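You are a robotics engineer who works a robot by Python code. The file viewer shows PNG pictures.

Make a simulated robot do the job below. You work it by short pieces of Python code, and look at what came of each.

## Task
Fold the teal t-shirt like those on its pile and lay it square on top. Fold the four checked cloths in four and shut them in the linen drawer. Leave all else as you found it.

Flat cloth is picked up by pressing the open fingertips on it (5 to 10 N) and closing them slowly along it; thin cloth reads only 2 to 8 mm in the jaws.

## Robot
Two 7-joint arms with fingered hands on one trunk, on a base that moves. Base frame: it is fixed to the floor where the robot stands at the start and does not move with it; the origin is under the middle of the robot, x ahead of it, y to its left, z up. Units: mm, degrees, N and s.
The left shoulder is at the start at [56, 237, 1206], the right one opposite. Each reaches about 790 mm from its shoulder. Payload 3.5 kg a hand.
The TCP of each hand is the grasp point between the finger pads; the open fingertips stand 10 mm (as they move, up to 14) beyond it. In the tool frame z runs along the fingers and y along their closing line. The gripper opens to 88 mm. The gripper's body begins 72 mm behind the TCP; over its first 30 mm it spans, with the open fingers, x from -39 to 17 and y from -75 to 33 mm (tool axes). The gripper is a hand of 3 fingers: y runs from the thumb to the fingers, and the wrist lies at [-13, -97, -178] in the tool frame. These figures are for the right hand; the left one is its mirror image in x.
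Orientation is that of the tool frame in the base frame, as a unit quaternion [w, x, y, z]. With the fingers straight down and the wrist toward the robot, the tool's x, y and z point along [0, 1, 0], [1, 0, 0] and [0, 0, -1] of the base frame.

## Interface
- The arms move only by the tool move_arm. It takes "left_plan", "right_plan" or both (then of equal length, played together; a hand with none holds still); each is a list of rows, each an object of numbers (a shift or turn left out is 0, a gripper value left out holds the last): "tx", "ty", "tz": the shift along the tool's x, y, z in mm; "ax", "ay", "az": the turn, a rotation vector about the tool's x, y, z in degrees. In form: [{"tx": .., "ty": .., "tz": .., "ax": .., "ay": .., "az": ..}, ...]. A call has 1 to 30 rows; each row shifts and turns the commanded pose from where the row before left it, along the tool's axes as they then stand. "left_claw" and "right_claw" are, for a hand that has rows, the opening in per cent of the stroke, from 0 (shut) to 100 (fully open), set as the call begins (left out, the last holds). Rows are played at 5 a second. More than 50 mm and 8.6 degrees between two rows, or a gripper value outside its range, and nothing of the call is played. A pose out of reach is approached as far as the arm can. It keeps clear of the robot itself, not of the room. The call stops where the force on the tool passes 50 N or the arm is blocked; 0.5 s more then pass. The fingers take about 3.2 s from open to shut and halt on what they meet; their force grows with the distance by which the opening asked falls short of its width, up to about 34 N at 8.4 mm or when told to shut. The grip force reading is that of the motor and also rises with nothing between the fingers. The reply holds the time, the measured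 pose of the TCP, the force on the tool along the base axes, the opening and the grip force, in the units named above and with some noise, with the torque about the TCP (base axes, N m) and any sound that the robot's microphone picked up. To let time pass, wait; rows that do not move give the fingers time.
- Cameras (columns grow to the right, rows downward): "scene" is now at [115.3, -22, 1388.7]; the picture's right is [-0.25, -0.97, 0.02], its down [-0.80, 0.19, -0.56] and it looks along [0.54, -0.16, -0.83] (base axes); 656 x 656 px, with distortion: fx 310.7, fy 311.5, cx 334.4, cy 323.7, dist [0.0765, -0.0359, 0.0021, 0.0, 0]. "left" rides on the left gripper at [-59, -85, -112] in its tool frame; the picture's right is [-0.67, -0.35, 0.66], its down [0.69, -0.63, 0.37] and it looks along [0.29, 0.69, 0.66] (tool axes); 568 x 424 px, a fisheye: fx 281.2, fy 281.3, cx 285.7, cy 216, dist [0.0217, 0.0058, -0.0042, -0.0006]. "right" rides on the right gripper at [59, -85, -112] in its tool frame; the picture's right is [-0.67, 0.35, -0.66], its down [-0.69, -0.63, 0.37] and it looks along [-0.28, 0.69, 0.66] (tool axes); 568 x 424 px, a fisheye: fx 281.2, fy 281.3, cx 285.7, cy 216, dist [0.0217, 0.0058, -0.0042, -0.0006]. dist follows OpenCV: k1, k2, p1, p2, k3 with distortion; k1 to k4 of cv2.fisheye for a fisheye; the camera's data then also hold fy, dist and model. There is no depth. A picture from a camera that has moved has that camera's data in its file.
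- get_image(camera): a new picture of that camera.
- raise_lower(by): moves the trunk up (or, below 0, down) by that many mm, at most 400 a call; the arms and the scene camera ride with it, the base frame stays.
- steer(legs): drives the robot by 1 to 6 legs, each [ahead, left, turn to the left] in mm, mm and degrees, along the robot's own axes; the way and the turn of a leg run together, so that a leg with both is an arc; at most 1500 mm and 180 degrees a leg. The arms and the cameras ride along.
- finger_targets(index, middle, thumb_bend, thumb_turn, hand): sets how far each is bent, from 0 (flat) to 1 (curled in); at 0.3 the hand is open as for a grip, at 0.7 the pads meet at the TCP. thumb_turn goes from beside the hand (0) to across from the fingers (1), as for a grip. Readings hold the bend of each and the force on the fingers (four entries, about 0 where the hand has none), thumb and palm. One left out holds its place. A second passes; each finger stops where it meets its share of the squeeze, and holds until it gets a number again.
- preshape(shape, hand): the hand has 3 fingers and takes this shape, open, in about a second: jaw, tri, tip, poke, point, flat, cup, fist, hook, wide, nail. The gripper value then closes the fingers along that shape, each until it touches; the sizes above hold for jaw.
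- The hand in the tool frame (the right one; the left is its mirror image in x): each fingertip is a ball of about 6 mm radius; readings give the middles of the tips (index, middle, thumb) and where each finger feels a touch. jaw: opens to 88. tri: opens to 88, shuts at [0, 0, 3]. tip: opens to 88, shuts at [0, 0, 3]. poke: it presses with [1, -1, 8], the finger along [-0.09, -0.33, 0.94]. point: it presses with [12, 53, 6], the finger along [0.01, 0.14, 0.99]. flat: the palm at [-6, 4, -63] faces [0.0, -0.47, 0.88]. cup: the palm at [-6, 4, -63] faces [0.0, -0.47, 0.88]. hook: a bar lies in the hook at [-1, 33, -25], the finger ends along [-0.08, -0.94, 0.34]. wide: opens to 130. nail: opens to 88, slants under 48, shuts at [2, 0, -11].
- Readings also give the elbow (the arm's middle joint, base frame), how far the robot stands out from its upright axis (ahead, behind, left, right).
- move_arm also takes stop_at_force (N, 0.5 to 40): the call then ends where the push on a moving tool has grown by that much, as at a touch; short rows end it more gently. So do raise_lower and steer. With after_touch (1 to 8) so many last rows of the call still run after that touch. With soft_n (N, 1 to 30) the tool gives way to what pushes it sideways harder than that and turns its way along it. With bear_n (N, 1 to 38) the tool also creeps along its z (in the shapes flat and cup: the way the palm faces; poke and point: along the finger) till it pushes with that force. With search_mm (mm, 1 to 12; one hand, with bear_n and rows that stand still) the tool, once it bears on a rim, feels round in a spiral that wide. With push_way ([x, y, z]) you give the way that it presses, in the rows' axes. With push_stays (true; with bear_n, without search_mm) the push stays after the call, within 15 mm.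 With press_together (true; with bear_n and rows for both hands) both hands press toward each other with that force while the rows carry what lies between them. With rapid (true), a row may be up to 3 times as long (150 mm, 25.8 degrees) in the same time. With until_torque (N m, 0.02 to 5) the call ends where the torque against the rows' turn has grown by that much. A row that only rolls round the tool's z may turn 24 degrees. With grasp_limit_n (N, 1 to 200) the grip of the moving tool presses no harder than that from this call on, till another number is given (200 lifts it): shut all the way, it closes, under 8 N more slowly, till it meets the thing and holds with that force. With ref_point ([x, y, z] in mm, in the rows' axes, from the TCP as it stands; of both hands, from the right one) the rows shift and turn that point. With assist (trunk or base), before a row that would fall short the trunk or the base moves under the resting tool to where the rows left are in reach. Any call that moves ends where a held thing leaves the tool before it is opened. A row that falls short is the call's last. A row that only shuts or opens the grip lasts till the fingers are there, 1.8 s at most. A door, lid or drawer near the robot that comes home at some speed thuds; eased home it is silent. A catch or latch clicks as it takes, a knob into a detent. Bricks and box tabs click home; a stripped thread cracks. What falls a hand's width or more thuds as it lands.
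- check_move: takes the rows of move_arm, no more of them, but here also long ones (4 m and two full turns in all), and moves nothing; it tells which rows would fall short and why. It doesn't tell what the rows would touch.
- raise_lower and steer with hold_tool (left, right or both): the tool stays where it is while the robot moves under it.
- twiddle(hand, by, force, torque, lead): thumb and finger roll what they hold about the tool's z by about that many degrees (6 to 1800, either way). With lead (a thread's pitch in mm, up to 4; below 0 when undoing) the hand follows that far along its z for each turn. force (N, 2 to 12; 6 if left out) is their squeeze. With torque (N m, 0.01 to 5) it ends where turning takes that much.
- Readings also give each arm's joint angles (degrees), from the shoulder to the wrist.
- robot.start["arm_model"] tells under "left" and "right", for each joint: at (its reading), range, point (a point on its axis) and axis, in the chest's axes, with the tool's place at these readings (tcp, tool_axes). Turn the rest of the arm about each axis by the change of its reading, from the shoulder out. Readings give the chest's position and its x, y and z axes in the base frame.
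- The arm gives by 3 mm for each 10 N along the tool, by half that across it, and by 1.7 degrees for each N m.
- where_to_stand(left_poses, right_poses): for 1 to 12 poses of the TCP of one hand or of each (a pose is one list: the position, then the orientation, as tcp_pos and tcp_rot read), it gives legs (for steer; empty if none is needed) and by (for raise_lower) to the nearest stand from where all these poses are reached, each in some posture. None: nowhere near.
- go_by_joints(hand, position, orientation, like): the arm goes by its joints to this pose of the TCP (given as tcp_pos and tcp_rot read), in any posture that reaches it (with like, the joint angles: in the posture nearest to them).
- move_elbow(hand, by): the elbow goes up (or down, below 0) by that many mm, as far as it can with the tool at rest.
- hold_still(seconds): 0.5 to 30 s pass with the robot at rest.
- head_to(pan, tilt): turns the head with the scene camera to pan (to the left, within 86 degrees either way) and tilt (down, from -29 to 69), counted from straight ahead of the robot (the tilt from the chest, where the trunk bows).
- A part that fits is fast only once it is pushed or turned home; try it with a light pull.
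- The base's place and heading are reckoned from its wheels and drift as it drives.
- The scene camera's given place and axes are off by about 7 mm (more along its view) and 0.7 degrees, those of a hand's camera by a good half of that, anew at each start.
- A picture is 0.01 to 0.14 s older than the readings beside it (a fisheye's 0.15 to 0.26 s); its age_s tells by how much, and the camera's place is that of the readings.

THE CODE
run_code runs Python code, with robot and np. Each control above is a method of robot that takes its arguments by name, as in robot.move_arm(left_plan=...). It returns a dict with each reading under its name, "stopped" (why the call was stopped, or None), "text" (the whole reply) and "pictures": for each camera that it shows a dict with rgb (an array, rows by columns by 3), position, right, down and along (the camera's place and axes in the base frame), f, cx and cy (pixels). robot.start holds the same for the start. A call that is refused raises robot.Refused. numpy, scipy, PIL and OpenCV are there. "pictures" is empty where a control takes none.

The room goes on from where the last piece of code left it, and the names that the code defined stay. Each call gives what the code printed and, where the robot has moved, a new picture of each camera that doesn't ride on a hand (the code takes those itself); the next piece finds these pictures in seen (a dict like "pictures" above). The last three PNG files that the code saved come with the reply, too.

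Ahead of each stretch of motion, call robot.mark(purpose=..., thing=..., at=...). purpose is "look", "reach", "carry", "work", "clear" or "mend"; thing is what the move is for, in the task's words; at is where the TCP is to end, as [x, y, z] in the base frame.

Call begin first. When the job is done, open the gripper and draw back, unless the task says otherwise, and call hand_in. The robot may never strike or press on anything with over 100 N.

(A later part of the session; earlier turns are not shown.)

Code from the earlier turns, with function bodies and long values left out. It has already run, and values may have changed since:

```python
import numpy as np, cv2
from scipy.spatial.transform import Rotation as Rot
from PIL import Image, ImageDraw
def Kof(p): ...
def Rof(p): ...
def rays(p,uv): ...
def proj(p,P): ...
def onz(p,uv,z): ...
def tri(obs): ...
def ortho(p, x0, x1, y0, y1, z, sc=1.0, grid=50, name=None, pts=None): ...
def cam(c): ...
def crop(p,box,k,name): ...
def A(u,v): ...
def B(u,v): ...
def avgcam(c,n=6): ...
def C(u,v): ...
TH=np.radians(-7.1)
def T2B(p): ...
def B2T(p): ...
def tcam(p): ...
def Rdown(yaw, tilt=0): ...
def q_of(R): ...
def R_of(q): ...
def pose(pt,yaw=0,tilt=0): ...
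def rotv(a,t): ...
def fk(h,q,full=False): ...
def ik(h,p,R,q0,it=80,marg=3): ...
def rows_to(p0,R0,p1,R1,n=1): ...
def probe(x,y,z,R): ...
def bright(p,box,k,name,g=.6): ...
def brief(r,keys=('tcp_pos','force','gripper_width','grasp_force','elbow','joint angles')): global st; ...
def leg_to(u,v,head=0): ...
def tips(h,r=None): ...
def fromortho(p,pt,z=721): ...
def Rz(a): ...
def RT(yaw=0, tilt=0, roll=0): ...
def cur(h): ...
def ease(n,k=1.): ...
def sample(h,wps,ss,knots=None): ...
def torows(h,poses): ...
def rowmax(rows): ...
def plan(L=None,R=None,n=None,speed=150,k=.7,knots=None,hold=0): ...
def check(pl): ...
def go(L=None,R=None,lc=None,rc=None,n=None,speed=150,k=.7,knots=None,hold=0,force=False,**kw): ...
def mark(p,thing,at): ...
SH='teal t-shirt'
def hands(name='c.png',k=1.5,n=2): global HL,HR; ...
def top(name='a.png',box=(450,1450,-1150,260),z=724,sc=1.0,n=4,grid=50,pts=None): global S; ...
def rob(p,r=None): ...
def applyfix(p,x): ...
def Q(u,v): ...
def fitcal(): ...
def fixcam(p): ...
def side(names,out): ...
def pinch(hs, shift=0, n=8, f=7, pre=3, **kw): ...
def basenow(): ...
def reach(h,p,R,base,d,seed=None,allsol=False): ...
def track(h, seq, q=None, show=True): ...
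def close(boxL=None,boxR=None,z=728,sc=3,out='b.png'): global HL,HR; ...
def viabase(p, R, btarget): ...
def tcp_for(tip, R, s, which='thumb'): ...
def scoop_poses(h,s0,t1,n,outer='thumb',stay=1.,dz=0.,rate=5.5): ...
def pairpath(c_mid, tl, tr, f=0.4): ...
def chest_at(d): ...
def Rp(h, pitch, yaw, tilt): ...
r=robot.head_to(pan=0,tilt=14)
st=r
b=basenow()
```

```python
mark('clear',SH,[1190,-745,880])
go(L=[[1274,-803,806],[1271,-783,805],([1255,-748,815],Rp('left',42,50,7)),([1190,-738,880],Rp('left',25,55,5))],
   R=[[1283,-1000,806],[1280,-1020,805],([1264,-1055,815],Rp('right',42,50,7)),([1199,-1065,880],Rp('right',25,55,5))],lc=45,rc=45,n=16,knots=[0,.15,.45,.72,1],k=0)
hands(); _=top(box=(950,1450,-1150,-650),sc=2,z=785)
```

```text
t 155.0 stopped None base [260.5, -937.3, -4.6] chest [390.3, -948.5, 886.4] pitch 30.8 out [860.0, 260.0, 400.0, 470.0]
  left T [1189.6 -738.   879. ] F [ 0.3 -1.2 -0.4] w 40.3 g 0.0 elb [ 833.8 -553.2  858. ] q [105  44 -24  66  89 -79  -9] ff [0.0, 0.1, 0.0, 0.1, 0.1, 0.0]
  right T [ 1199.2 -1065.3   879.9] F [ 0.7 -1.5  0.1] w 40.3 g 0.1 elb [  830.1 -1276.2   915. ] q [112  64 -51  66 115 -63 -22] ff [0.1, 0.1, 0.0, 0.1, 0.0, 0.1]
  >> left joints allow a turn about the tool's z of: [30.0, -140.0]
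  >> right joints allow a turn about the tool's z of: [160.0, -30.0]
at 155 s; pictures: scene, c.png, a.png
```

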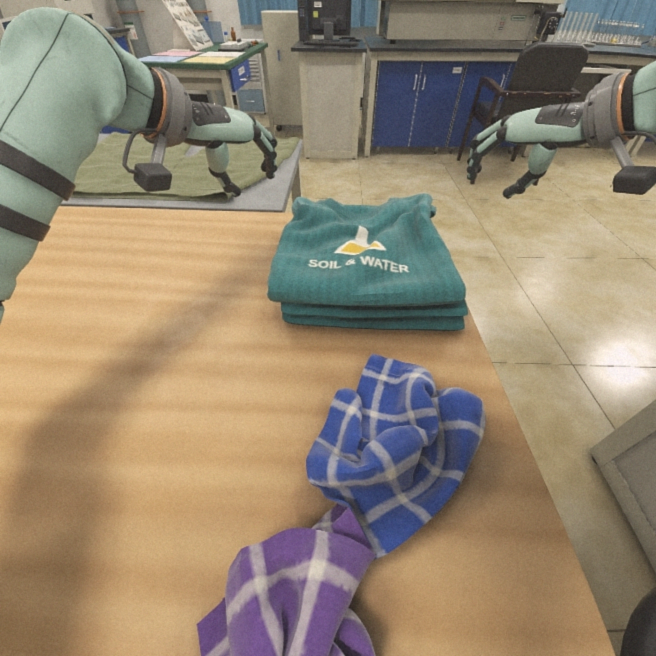

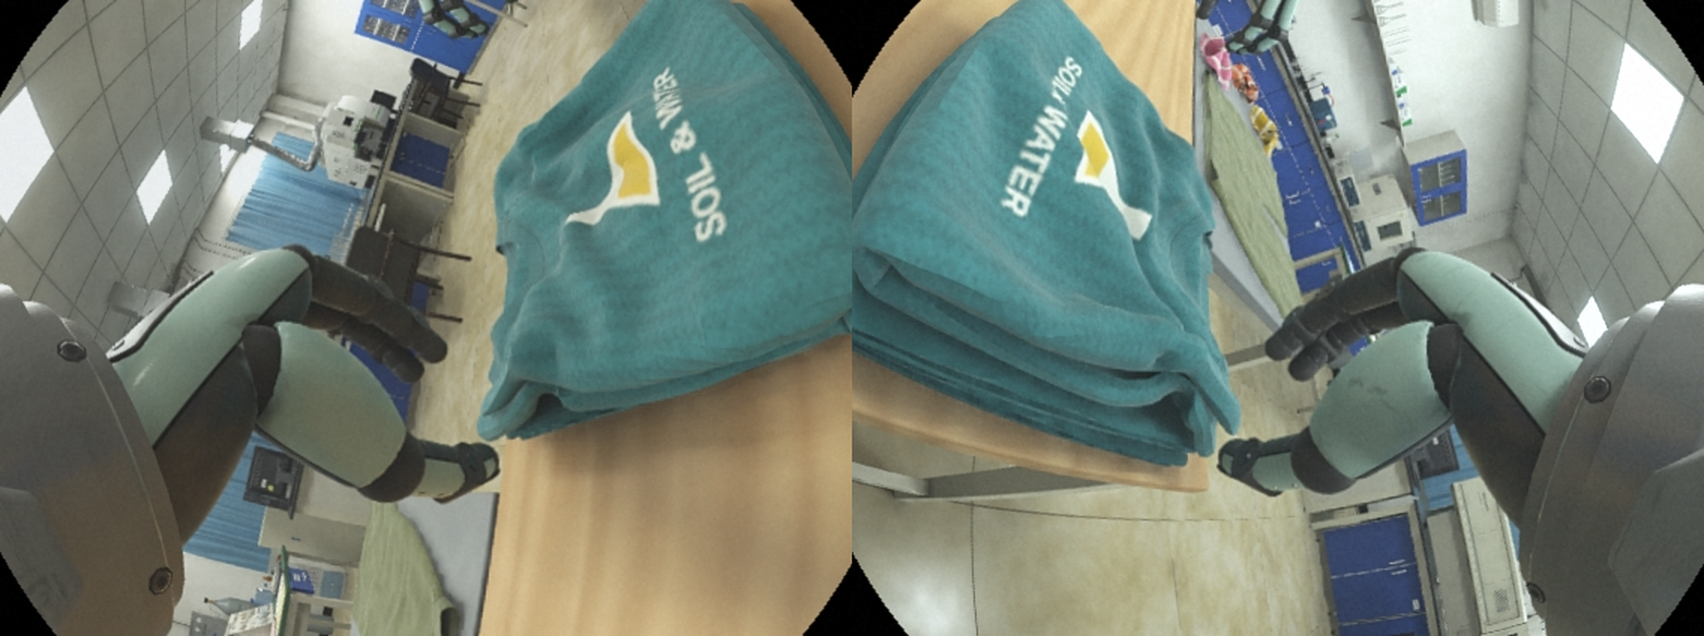

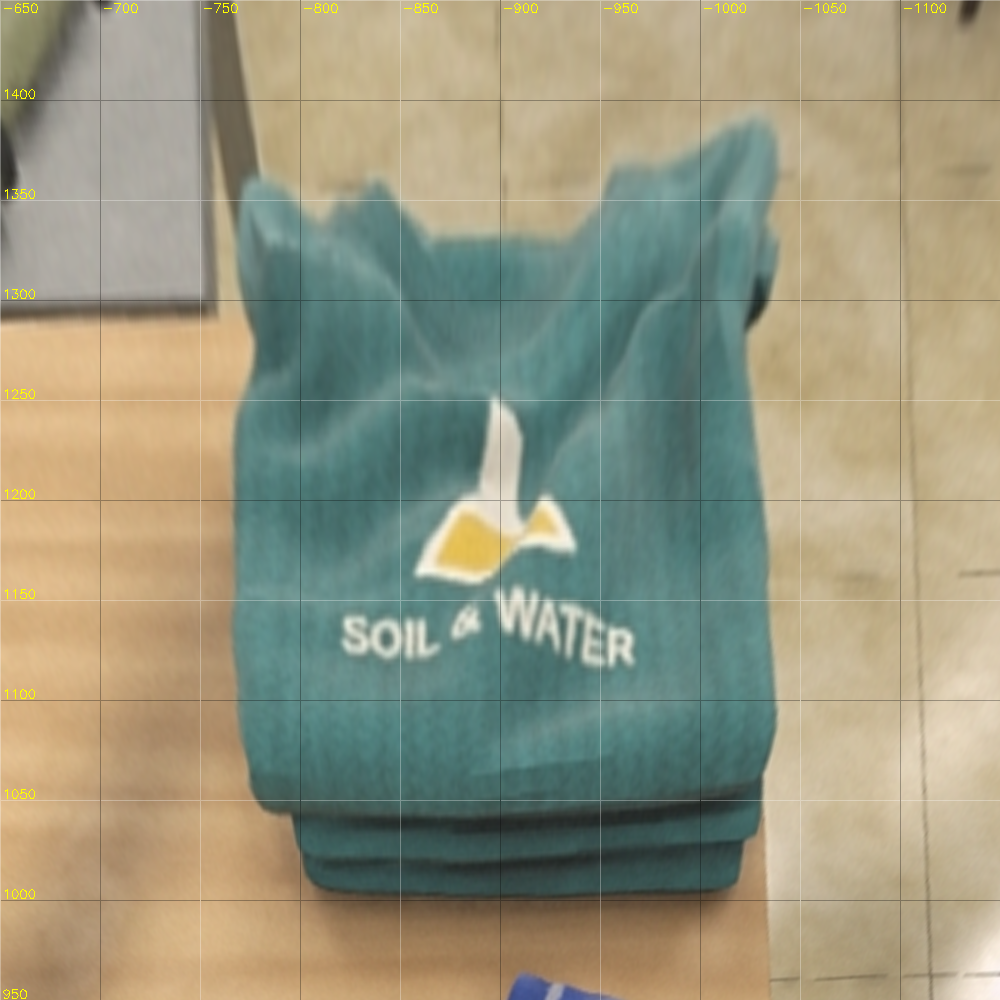

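```python
HL=avgcam('left',6);HR=avgcam('right',6)
def persp(p,target,fov=40,size=(1200,700),name=None,g=.8):
    # upright perspective view from camera p (table frame) toward target
    q=tcam(p); a=np.array(target,float)-q['position']; a/=np.linalg.norm(a); rgt=np.cross(a,[0,0,1]); rgt/=np.linalg.norm(rgt); dn=np.cross(a,rgt)
    W,H=size; f=W/2/np.tan(np.radians(fov/2)); X,Y=np.meshgrid((np.arange(W)-W/2)/f,(np.arange(H)-H/2)/f)
    D=a+X[...,None]*rgt+Y[...,None]*dn; uv=proj(q,q['position']+D.reshape(-1,3)*100).astype(np.float32).reshape(H,W,2)
    o=cv2.remap(p['rgb'],uv[...,0],uv[...,1],cv2.INTER_CUBIC); o=(255*(o/255.)**g).astype(np.uint8)
    v=dict(rgb=o,position=T2B(q['position']),right=T2B(rgt),down=T2B(dn),along=T2B(a),f=f,fy=f,cx=W/2,cy=H/2,dist=np.zeros(5),model='radial')
    if name: Image.fromarray(o).save(name)
    return v
def overlay(v,lines,name):
    im=Image.fromarray(v['rgb']); d=ImageDraw.Draw(im)
    for P,lab in lines:
        uv=proj(v,T2B(np.array(P,float))); d.line([tuple(x) for x in uv],fill='yellow'); d.text(tuple(uv[0]),lab,fill='red')
    im.save(name)
VL=persp(HL,[1300,-820,775],60); VR=persp(HR,[1300,-990,775],60)
overlay(VL,[([[u,-772,830],[u,-772,722]],str(u)) for u in (1250,1300,1350,1400)]+[([[1400,-772,z],[1200,-772,z]],str(z)) for z in (722,760,800)],'a.png')
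overlay(VR,[([[u,-1030,830],[u,-1030,722]],str(u)) for u in (1250,1300,1350,1400)]+[([[1400,-1030,z],[1200,-1030,z]],str(z)) for z in (722,760,800)],'b.png')
crop(S,(255,180,485,340),5,'c.png')
```

```text
at 155 s; pictures: a.png, b.png, c.png
```

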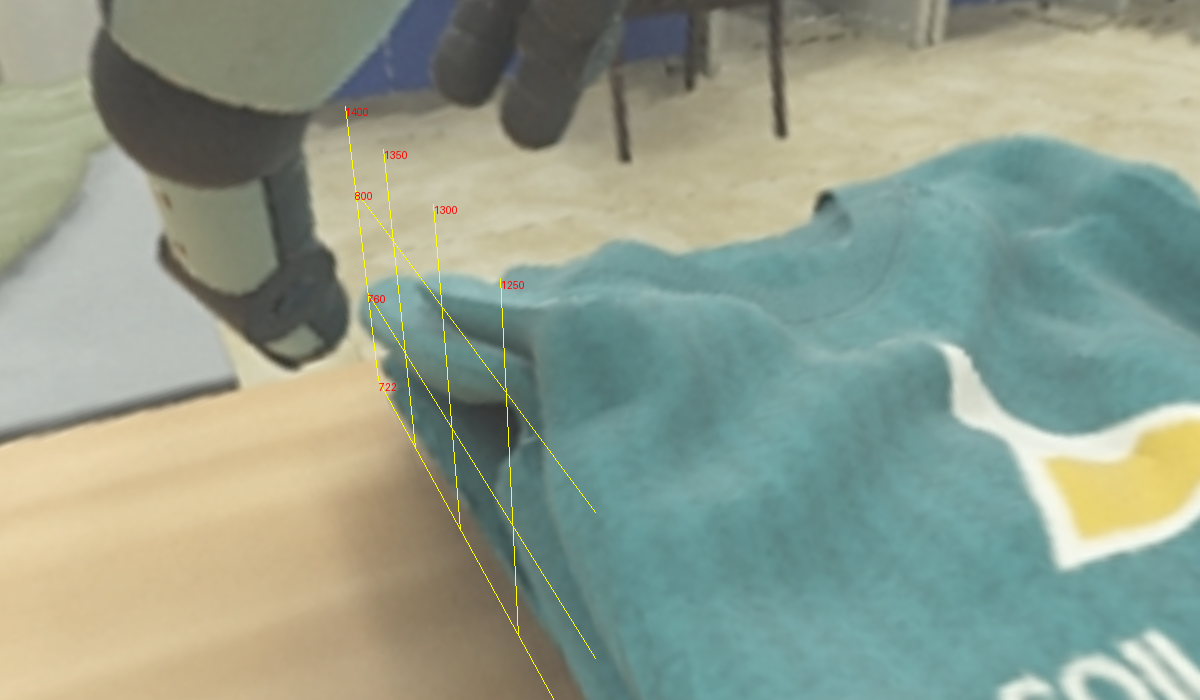

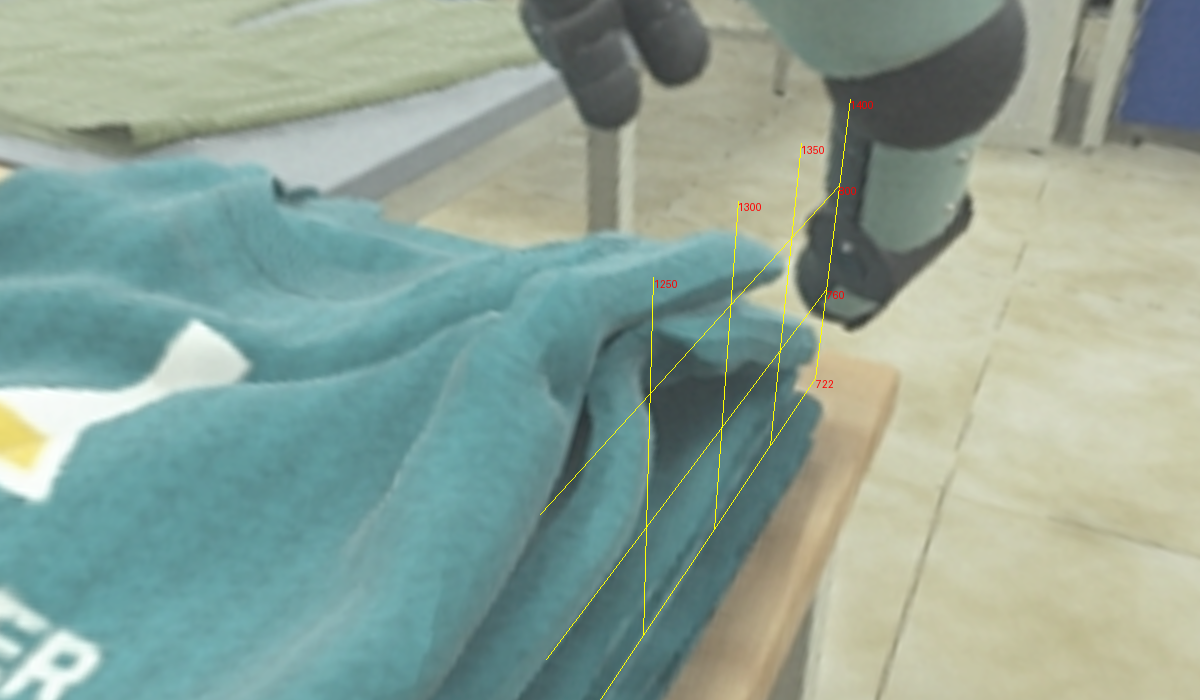

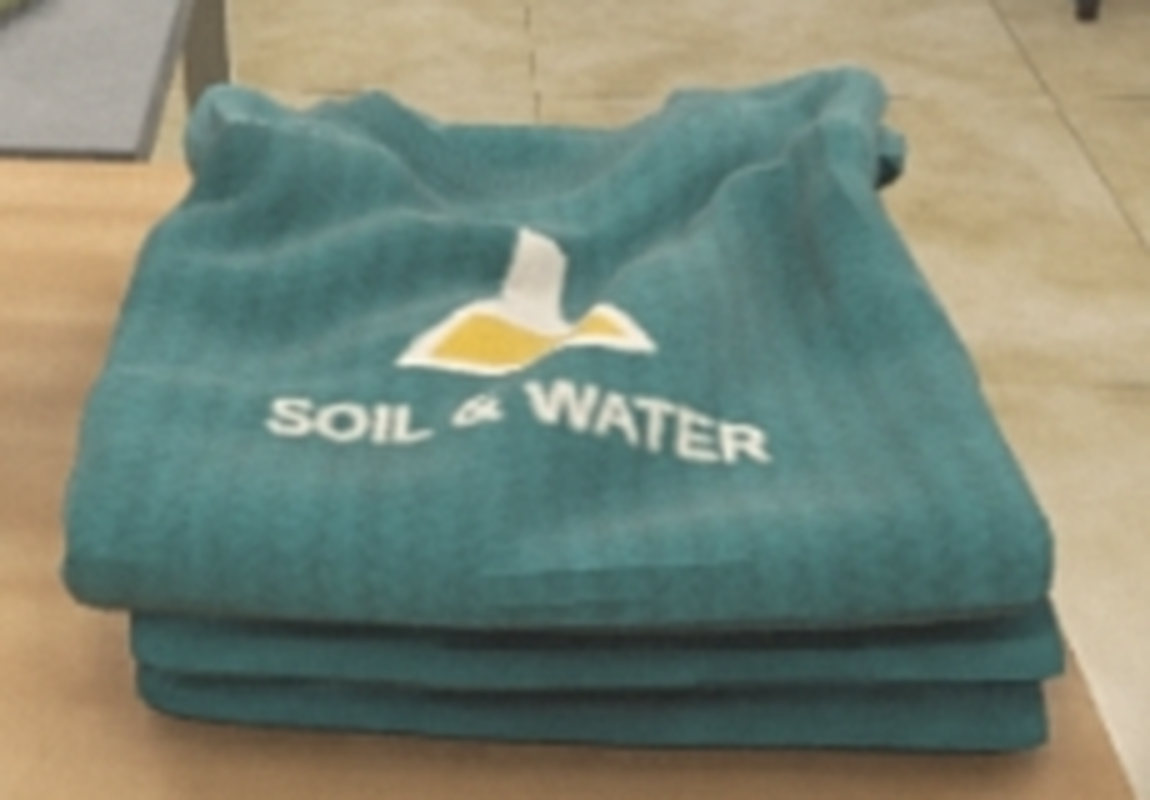

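```python
mark('work',SH,[1220,-805,800])
r=robot.preshape(shape='flat',hand='left'); r=robot.preshape(shape='flat',hand='right'); brief(r); print(r['left_fingertips'],r['right_fingertips'])
def tcp_tip(h,P,R):
    t=np.mean(st[h+'_fingertips'][:2],0); return np.array(P,float)-R@t
Rl,Rr=RT(-12,14),RT(18,14)
wl=[(tcp_tip('left',P,Rl),Rl) for P in ([1290,-822,850],[1300,-822,815],[1303,-820,782])]
wr=[(tcp_tip('right',P,Rr),Rr) for P in ([1298,-978,850],[1308,-978,815],[1311,-980,782])]
print([w[0] for w in wl],[w[0] for w in wr])
print('cam',wl[-1][0]+Rl@[-59,-85,-112],wr[-1][0]+Rr@[59,-85,-112],'thumb',wl[-1][0]+Rl@r['left_fingertips'][2],wr[-1][0]+Rr@r['right_fingertips'][2],'palm',wr[-1][0]+Rr@[-6,4,-63])
pl_=plan(L=wl[:2],R=wr[:2],n=14,knots=[0,.75,1]); print(check(pl_))
```

```text
t 156.8 stopped None base [260.5, -937.3, -4.6] chest [389.7, -948.4, 886.7] pitch 30.8 out [870.0, 260.0, 400.0, 470.0]
  left T [1189.1 -737.9  879.8] F [ 0.4 -0.7 -0.3] w 0.0 g 0.1 elb [ 833.8 -553.2  858. ] q [105  44 -23  66  89 -79  -9] ff [0.0, 0.1, 0.0, 0.0, 0.0, 0.0]
  right T [ 1198.6 -1065.2   880.8] F [ 1.1 -2.   0.2] w 80.6 g 0.1 elb [  829.1 -1276.3   915. ] q [112  64 -51  66 115 -63 -22] ff [0.1, 0.1, 0.0, 0.1, 0.0, 0.1]
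[[-8.8, 80.9, -19.4], [8.9, 86.8, -12.5], [-34.0, 47.2, -39.7]] [[8.0, 77.6, -16.8], [-8.7, 86.9, -14.4], [39.3, 43.1, -36.6]]
[array([1214.2, -805.9,  814.2]), array([1224.2, -805.9,  779.2]), array([1227.2, -803.9,  746.2])] [array([ 1225.6, -1001.2,   815. ]), array([ 1235.6, -1001.2,   780. ]), array([ 1238.6, -1003.2,   747. ])]
cam [1107.7 -838.9  834.3] [1116.1 -980.9  835.1] thumb [1255.5 -844.7  796.2] [1257.8 -955.6  792.9] palm [ 1229.6 -1012.4   809.1]
(True, 'every row is in reach')
at 157 s; pictures: scene
```

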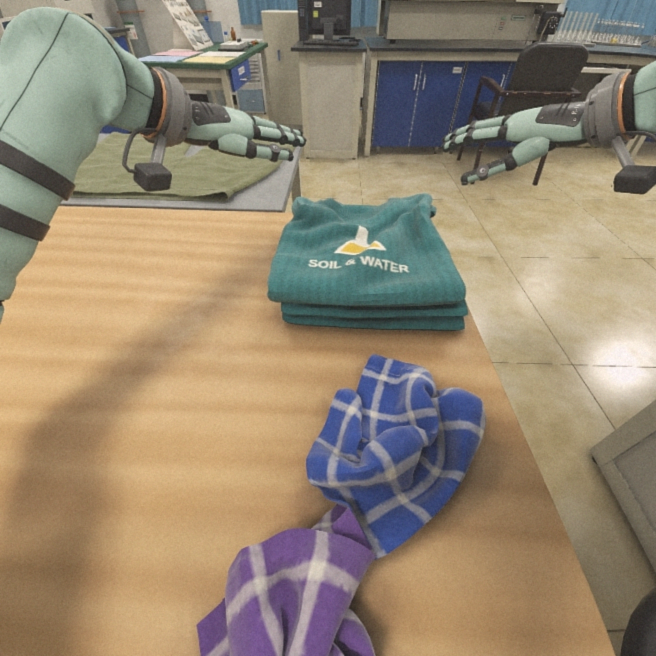

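```python
Rl,Rr=RT(-12,16),RT(18,16)
wl=[(tcp_tip('left',P,Rl),Rl) for P in ([1290,-822,855],[1300,-822,820],[1305,-818,776])]
wr=[(tcp_tip('right',P,Rr),Rr) for P in ([1298,-978,855],[1308,-978,820],[1313,-982,776])]
go(L=wl[:2],R=wr[:2],n=13,knots=[0,.75,1])
go(L=wl[2:],R=wr[2:],n=6,k=.3,stop_at_force=8); print(B2T(tips('left')),B2T(tips('right')))
hands(); S=avgcam('scene',4); crop(S,(225,150,515,340),4,'a.png')
```

```text
t 160.5 stopped None base [260.5, -937.3, -4.6] chest [390.3, -948.5, 885.7] pitch 30.9 out [950.0, 260.0, 330.0, 400.0]
  left T [1225.7 -806.5  781.4] F [-0.6 -0.7 -1.5] w 0.0 g 0.1 elb [ 849.1 -627.9  836. ] q [106  30 -34  56  58 -75  45] ff [0.1, 0.1, 0.0, 0.1, 0.0, 0.1]
  right T [ 1237.3 -1000.5   781.3] F [ 1.5 -0.9  0.2] w 0.0 g 0.1 elb [  859.5 -1213.1   903. ] q [116  51 -70  61  83 -54  43] ff [0.1, 0.0, 0.0, 0.1, 0.1, 0.0]
  >> left joints allow a turn about the tool's z of: [40.0, -50.0]
  >> right joints allow a turn about the tool's z of: [70.0, -40.0]
t 162.8 stopped None base [260.5, -937.3, -4.6] chest [390.2, -948.5, 885.8] pitch 30.9 out [950.0, 260.0, 330.0, 400.0]
  left T [1230.8 -802.1  737.5] F [-0.9 -0.8  0.9] w 0.0 g 0.0 elb [ 844.9 -626.4  815. ] q [102  29 -35  55  54 -69  43] ff [0.0, 0.0, 0.0, 0.0, 0.0, 0.1]
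  right T [ 1242.2 -1004.6   738.6] F [ 2.1 -0.1  1.9] w 0.0 g 0.1 elb [  860.5 -1212.9   881. ] q [112  50 -70  60  78 -49  42] ff [0.0, 0.0, 0.0, 0.0, 0.0, 0.0]
  >> left joints allow a turn about the tool's z of: [40.0, -50.0]
  >> right joints allow a turn about the tool's z of: [70.0, -40.0]
[[1299.7 -826.3  778.3]
 [1311.5 -810.9  777.1]
 [1257.2 -842.8  788.5]] [[1307.4 -972.4  780.1]
 [1320.9 -987.6  779.6]
 [1265.1 -961.   790.1]]
at 164 s; pictures: scene, c.png, a.png
```

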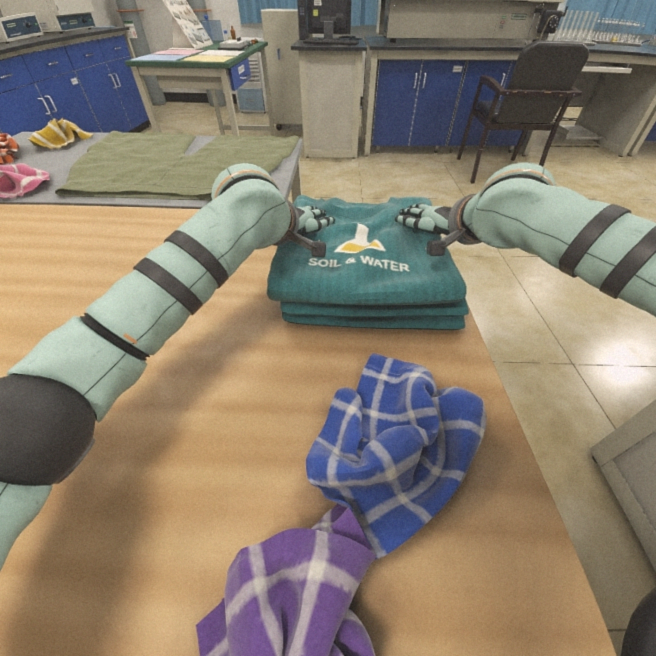

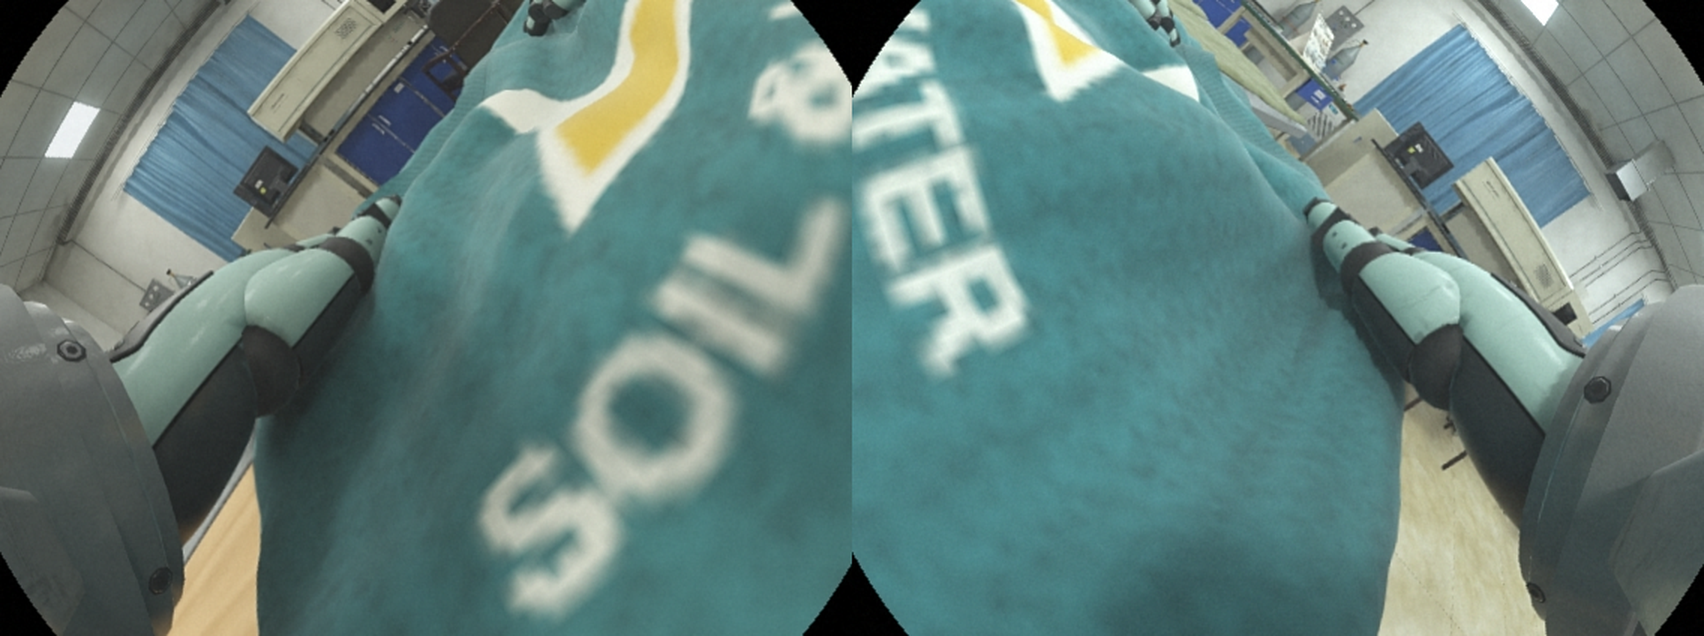

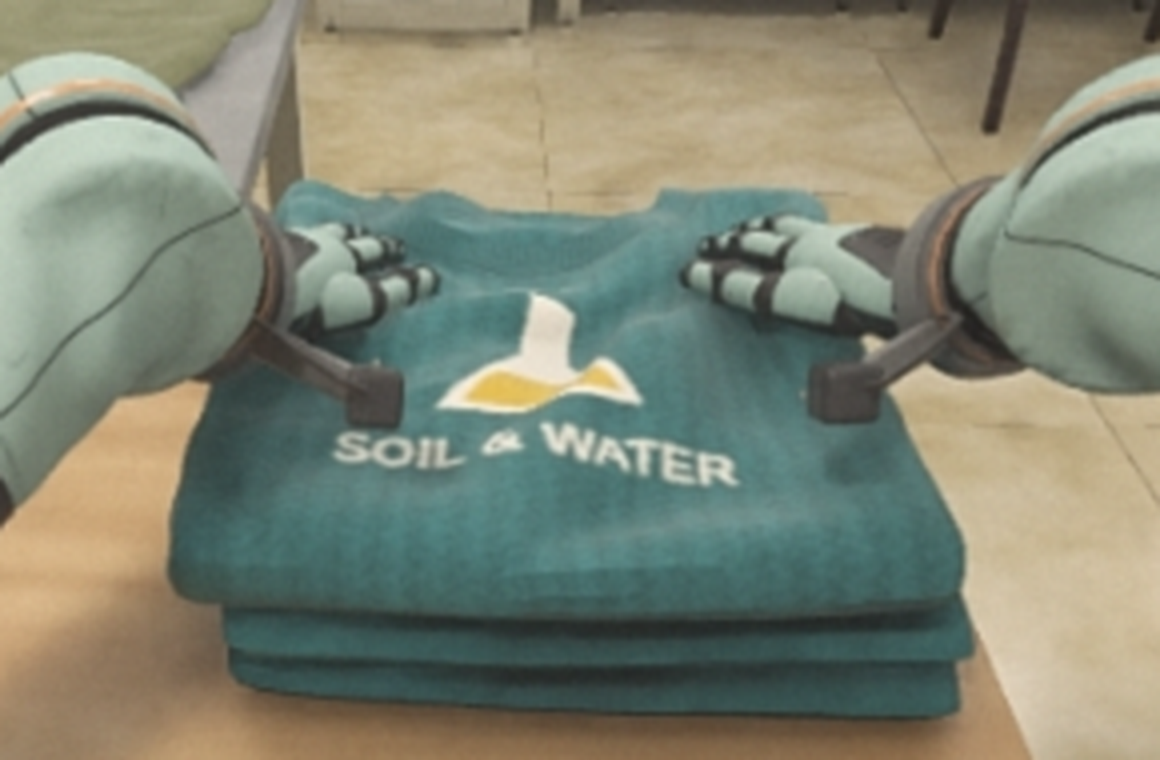

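```python
pl,pr=cur('left')[0],cur('right')[0]
go(L=[pl+[1,3,-5],pl+[6,22,-6]],R=[pr+[1,-3,-6],pr+[6,-24,-7]],n=7,knots=[0,.3,1],k=.3,stop_at_force=12)
mark('clear',SH,[1130,-740,870])
pl,pr=cur('left')[0],cur('right')[0]
go(L=[pl+[0,6,40],([1130,-745,870],RT(-30,10))],R=[pr+[0,-6,40],([1135,-1060,870],RT(35,10))],n=9,knots=[0,.4,1],k=.6)
HL=avgcam('left',4);HR=avgcam('right',4); S=avgcam('scene',4); crop(S,(255,180,485,340),5,'c.png')
VL=persp(HL,[1300,-820,775],55); VR=persp(HR,[1300,-990,775],55)
overlay(VL,[([[u,-772,830],[u,-772,722]],str(u)) for u in (1250,1300,1350,1400)]+[([[1400,-772,z],[1200,-772,z]],str(z)) for z in (722,760,800)],'a.png')
overlay(VR,[([[u,-1030,830],[u,-1030,722]],str(u)) for u in (1250,1300,1350,1400)]+[([[1400,-1030,z],[1200,-1030,z]],str(z)) for z in (722,760,800)],'b.png')
```

```text
t 168.0 stopped None base [260.5, -937.3, -4.6] chest [390.1, -948.5, 885.7] pitch 30.9 out [960.0, 260.0, 340.0, 410.0]
  left T [1236.2 -780.1  731.2] F [ 0.6 -1.7  0.7] w 80.6 g 0.0 elb [ 842.5 -615.6  812. ] q [101  31 -34  54  55 -67  39] ff [0.0, 0.1, 0.0, 0.0, 0.0, 0.0]
  right T [ 1247.9 -1028.5   731.5] F [0.6 0.9 0.3] w 0.0 g 0.1 elb [  857.5 -1221.4   875. ] q [110  52 -69  59  80 -48  37] ff [0.0, 0.0, 0.0, 0.1, 0.0, 0.1]
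  >> left joints allow a turn about the tool's z of: [40.0, -60.0]
  >> right joints allow a turn about the tool's z of: [70.0, -30.0]
t 170.6 stopped None base [260.5, -937.3, -4.6] chest [389.9, -948.5, 886.4] pitch 30.8 out [850.0, 260.0, 420.0, 490.0]
  left T [1129.2 -745.3  869.2] F [ 0.5  0.1 -1.3] w 80.6 g 0.0 elb [ 829.1 -539.7  861. ] q [104  47 -26  78  92 -99  40] ff [0.0, 0.0, 0.0, 0.0, 0.0, 0.0]
  right T [ 1134.5 -1060.1   869.4] F [ 1.6 -0.3  1. ] w 0.0 g 0.1 elb [  808.9 -1300.    942. ] q [118  71 -61  81 111 -72  27] ff [0.0, 0.0, 0.0, 0.1, 0.1, 0.0]
  >> left joints allow a turn about the tool's z of: [60.0, -120.0]
  >> right joints allow a turn about the tool's z of: [130.0, -60.0]
at 171 s; pictures: scene, c.png, a.png, b.png
```

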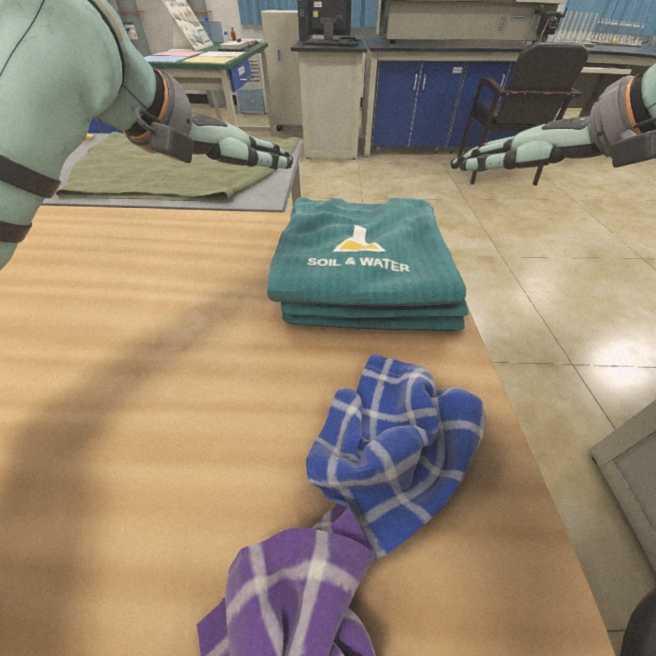

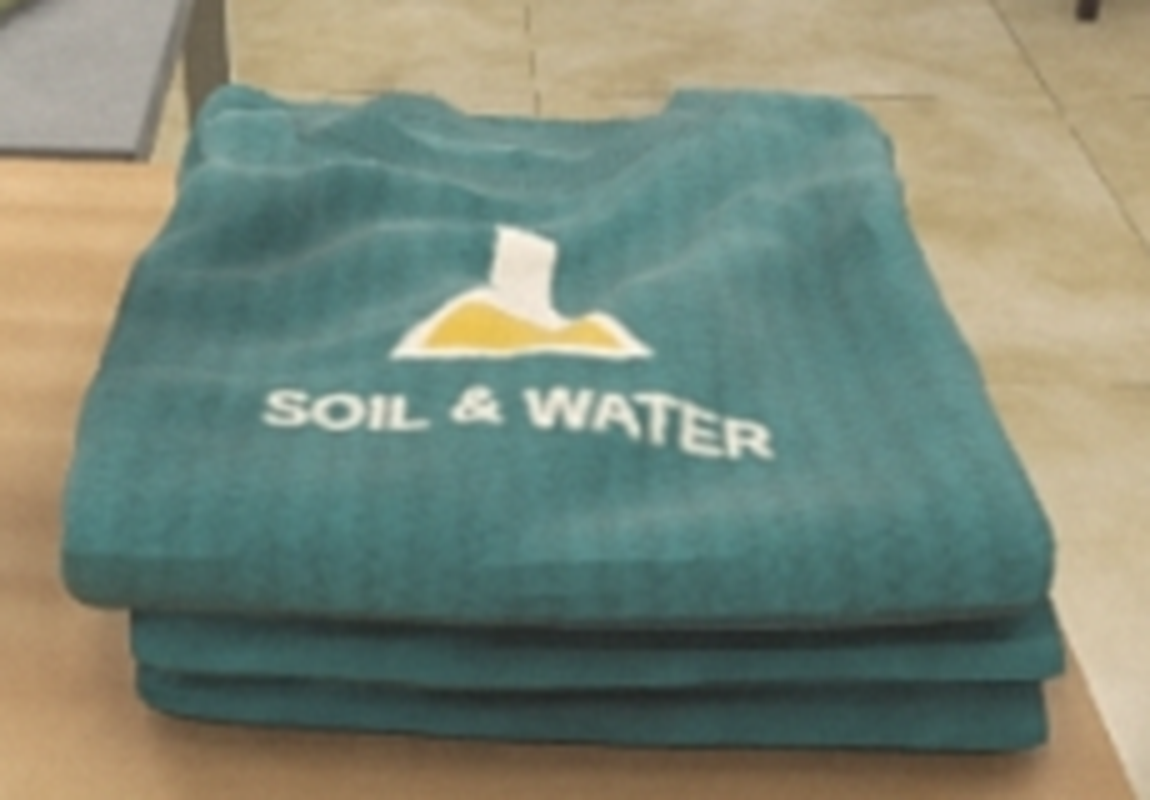

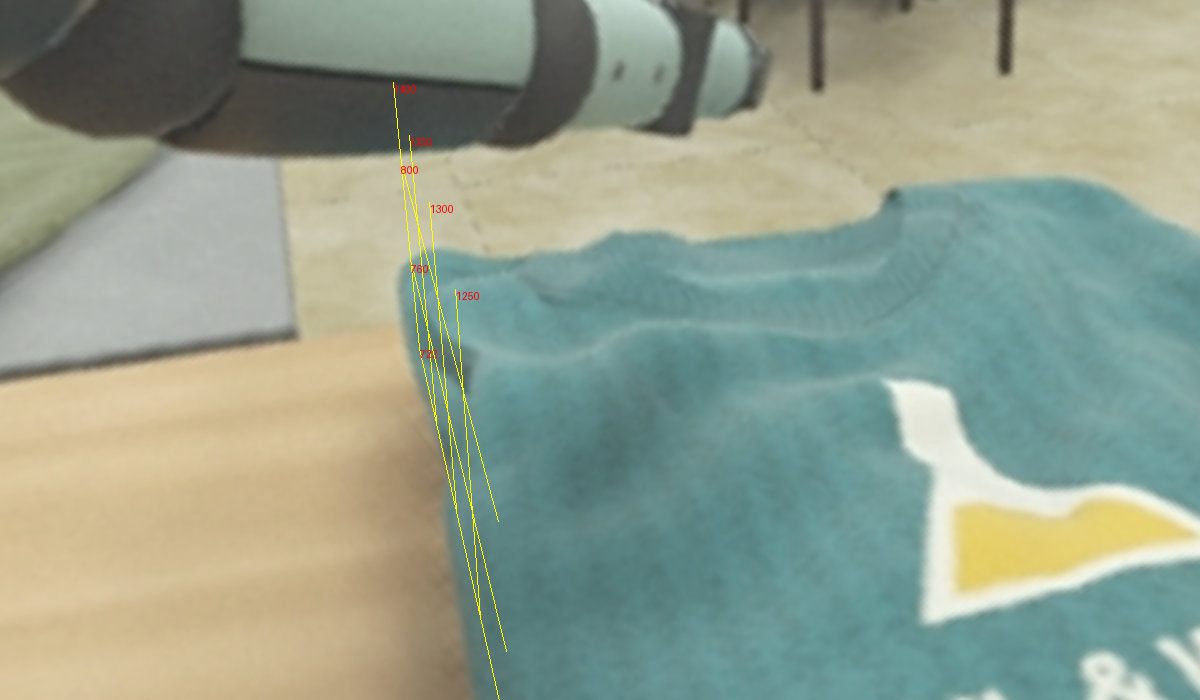

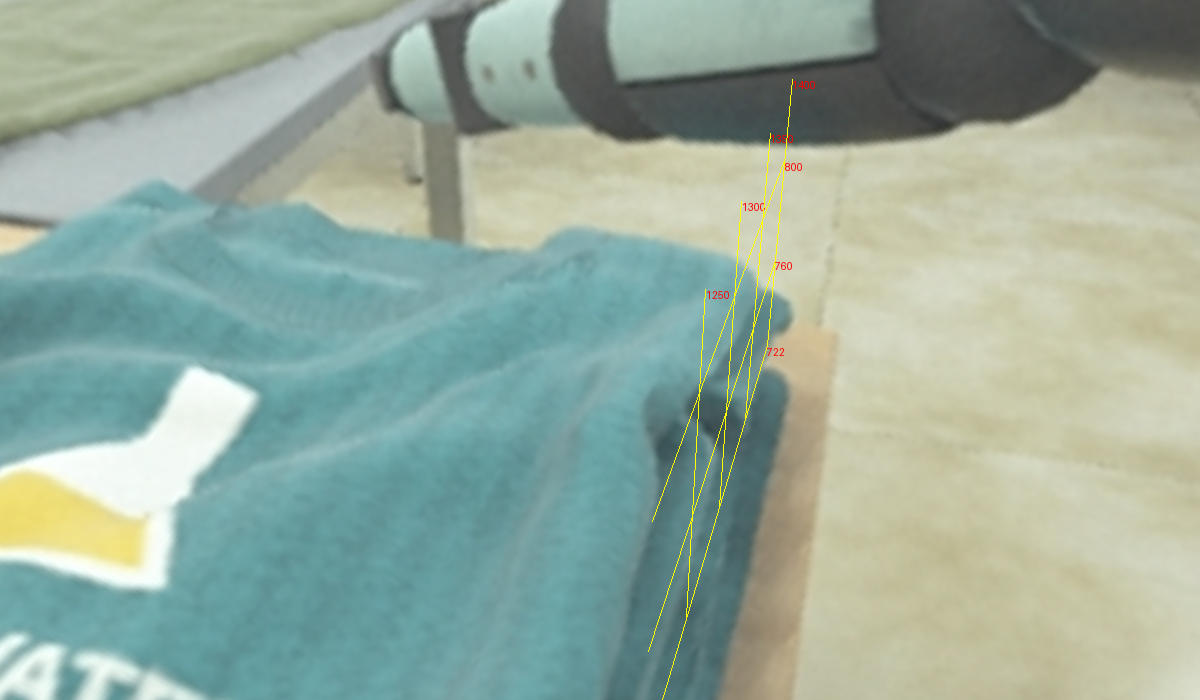

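```python
SA=fixcam(S)
mark('look','checked cloths',cur('right')[0])
r=robot.head_to(pan=0,tilt=45); st=r
SB=fixcam(avgcam('scene',8))
ortho(tcam(SB),630,860,-950,-750,735,sc=5,grid=25,name='a.png')
ortho(tcam(SB),780,1030,-1070,-820,735,sc=4.5,grid=25,name='b.png')
```

```text
at 172 s; pictures: scene, a.png, b.png
```

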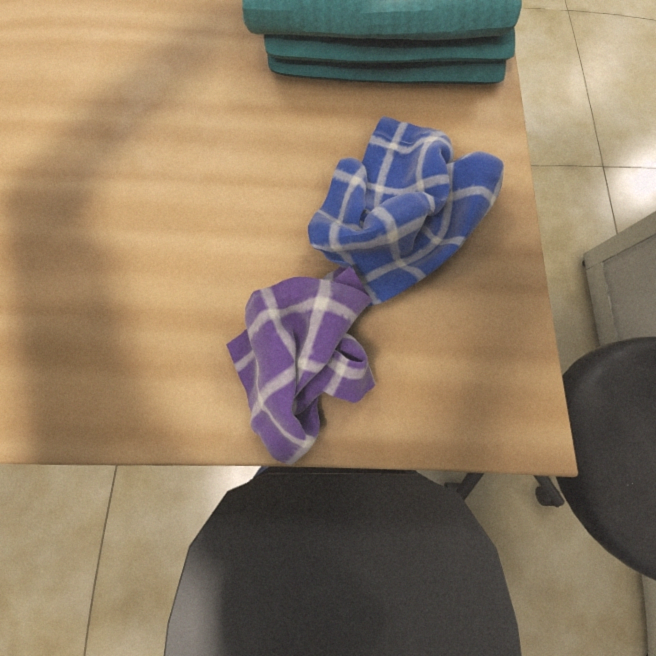

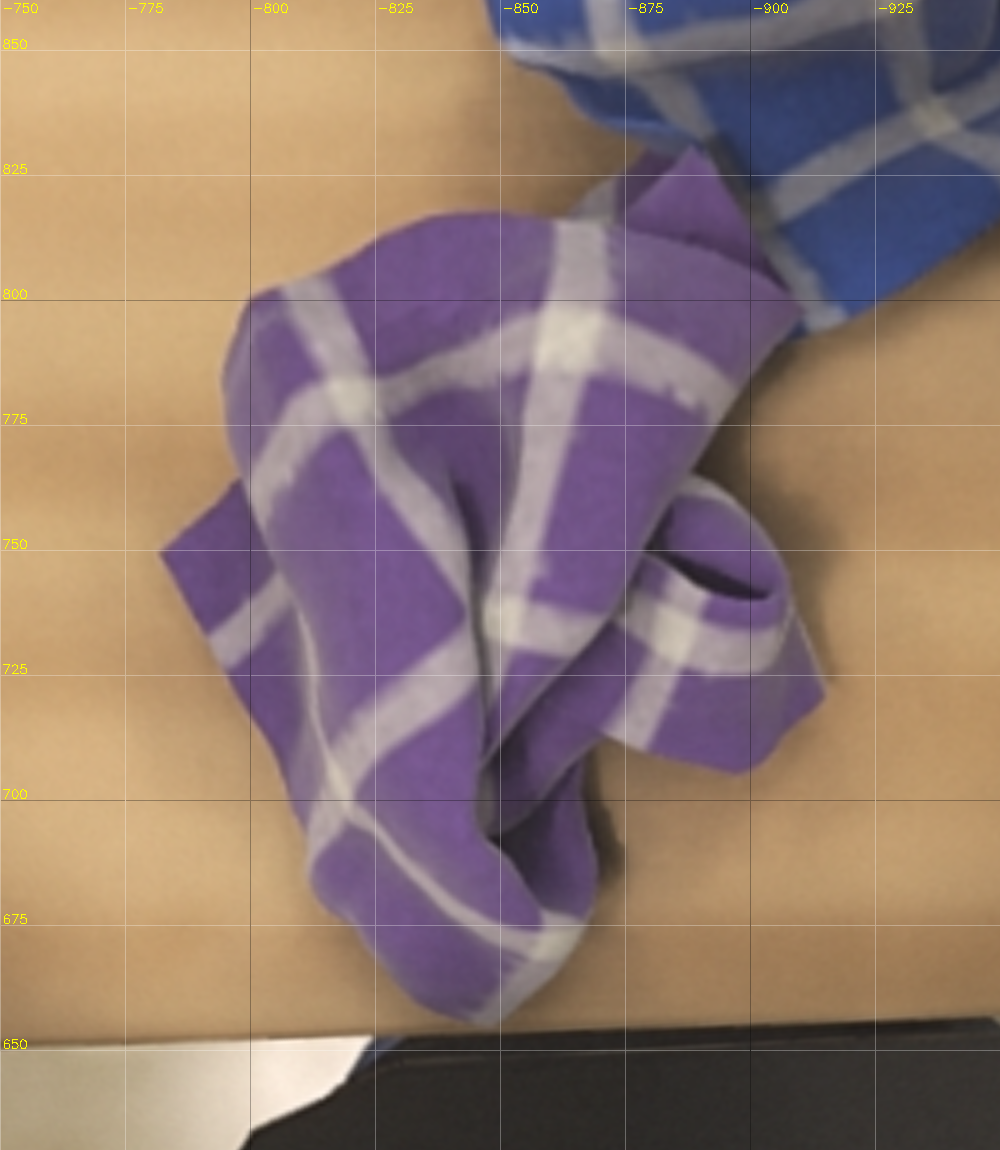

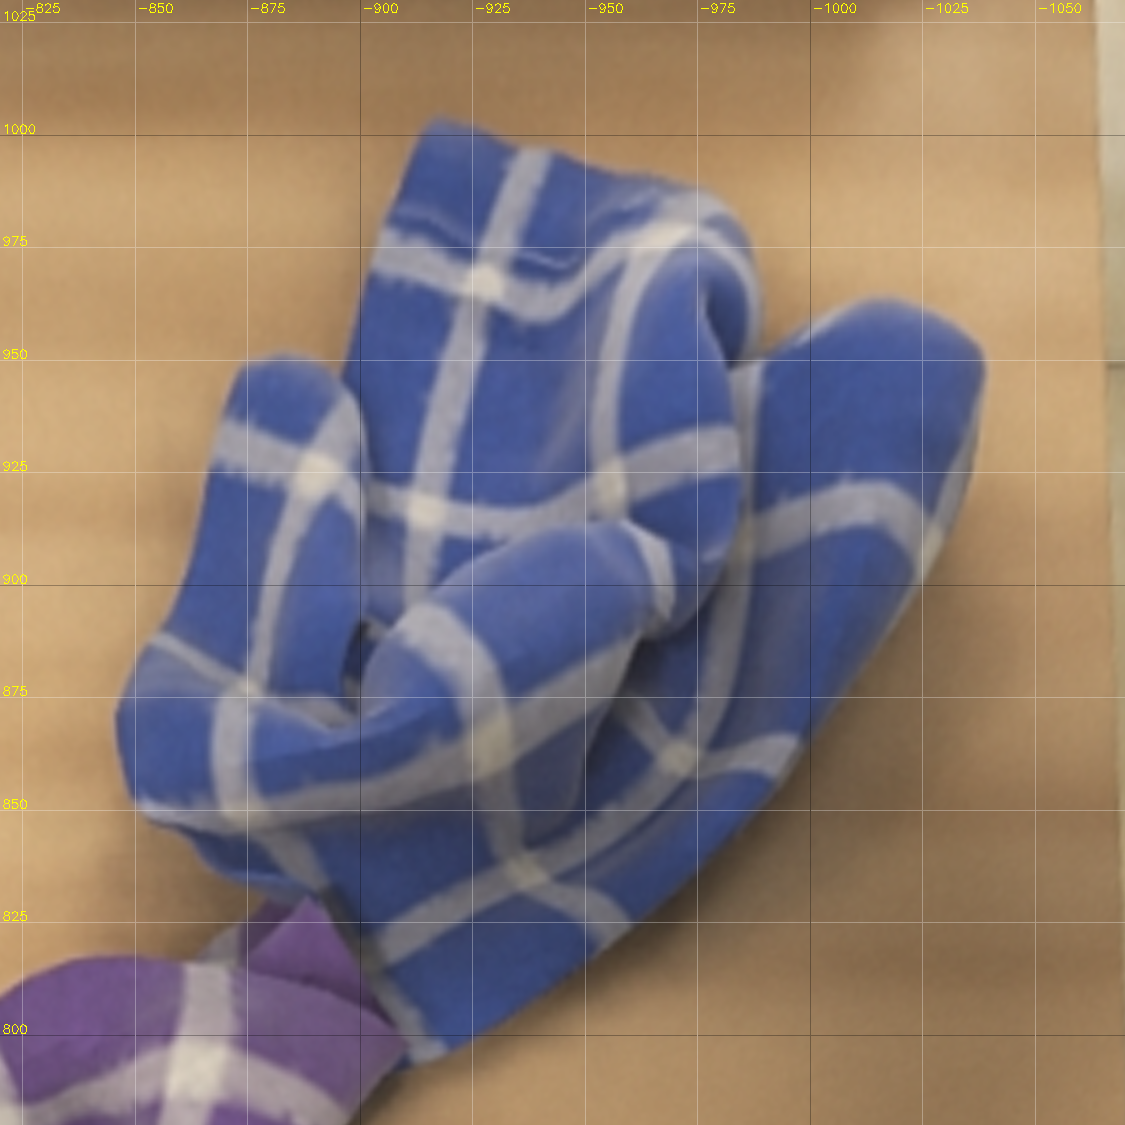

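```python
CL='checked cloth (purple)'
mark('reach',CL,[815,-985,850])
r=robot.preshape(shape='jaw',hand='left'); r=robot.preshape(shape='jaw',hand='right'); st=r
go(L=[([900,-690,900],RT(-40,10))],R=[([850,-1000,860],RT(90,20))],lc=60,rc=45,speed=200)
r=robot.raise_lower(by=265,hold_tool='both'); brief(r)
SC=fixcam(avgcam('scene',6)); HL=avgcam('left',3); HR=avgcam('right',3)
VR=persp(HR,[770,-870,745],75,(1100,800),'a.png'); VL=persp(HL,[850,-880,745],70,(1100,800),'b.png')
crop(SC,(260,340,420,540),6,'c.png')
```

```text
t 176.7 stopped None base [260.5, -937.3, -4.6] chest [387.7, -948.0, 887.9] pitch 30.6 out [580.0, 260.0, 560.0, 570.0]
  left T [ 900.8 -688.8  900.3] F [-0.2  0.4 -1.3] w 52.1 g 0.1 elb [ 707.8 -399.6  880. ] q [  84   79   -6  124  126 -102   55] ff [0.0, 0.0, 0.0, 0.0, 0.0, 0.1]
  right T [ 849.9 -999.5  860.2] F [2.4 0.5 1.2] w 38.4 g 0.1 elb [  706.9 -1387.3   933. ] q [ 94  95 -39 127 155 -60 -19] ff [0.0, 0.1, 0.1, 0.0, 0.0, 0.0]
  >> left joints allow a turn about the tool's z of: [60.0, -90.0]
  >> right joints allow a turn about the tool's z of: [60.0, -30.0]
t 181.2 stopped None base [260.5, -937.3, -4.6] chest [262.2, -938.1, 1191.0] pitch 5.5 out [580.0, 260.0, 480.0, 510.0]
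  left T [ 900.8 -688.9  898.9] F [ 0.8  0.1 -0.5] w 52.1 g 0.0 elb [ 556.3 -486.   986. ] q [ 31  39 -18 100  77 -74   8] ff [0.0, 0.0, 0.0, 0.1, 0.1, 0.0]
  right T [  849.6 -1000.1   858.9] F [1.6 0.2 2.5] w 38.4 g 0.1 elb [  644.5 -1323.5  1078. ] q [ 51  54 -61  87 141 -53 -64] ff [0.0, 0.0, 0.0, 0.1, 0.0, 0.0]
at 181 s; pictures: scene, a.png, b.png, c.png
```

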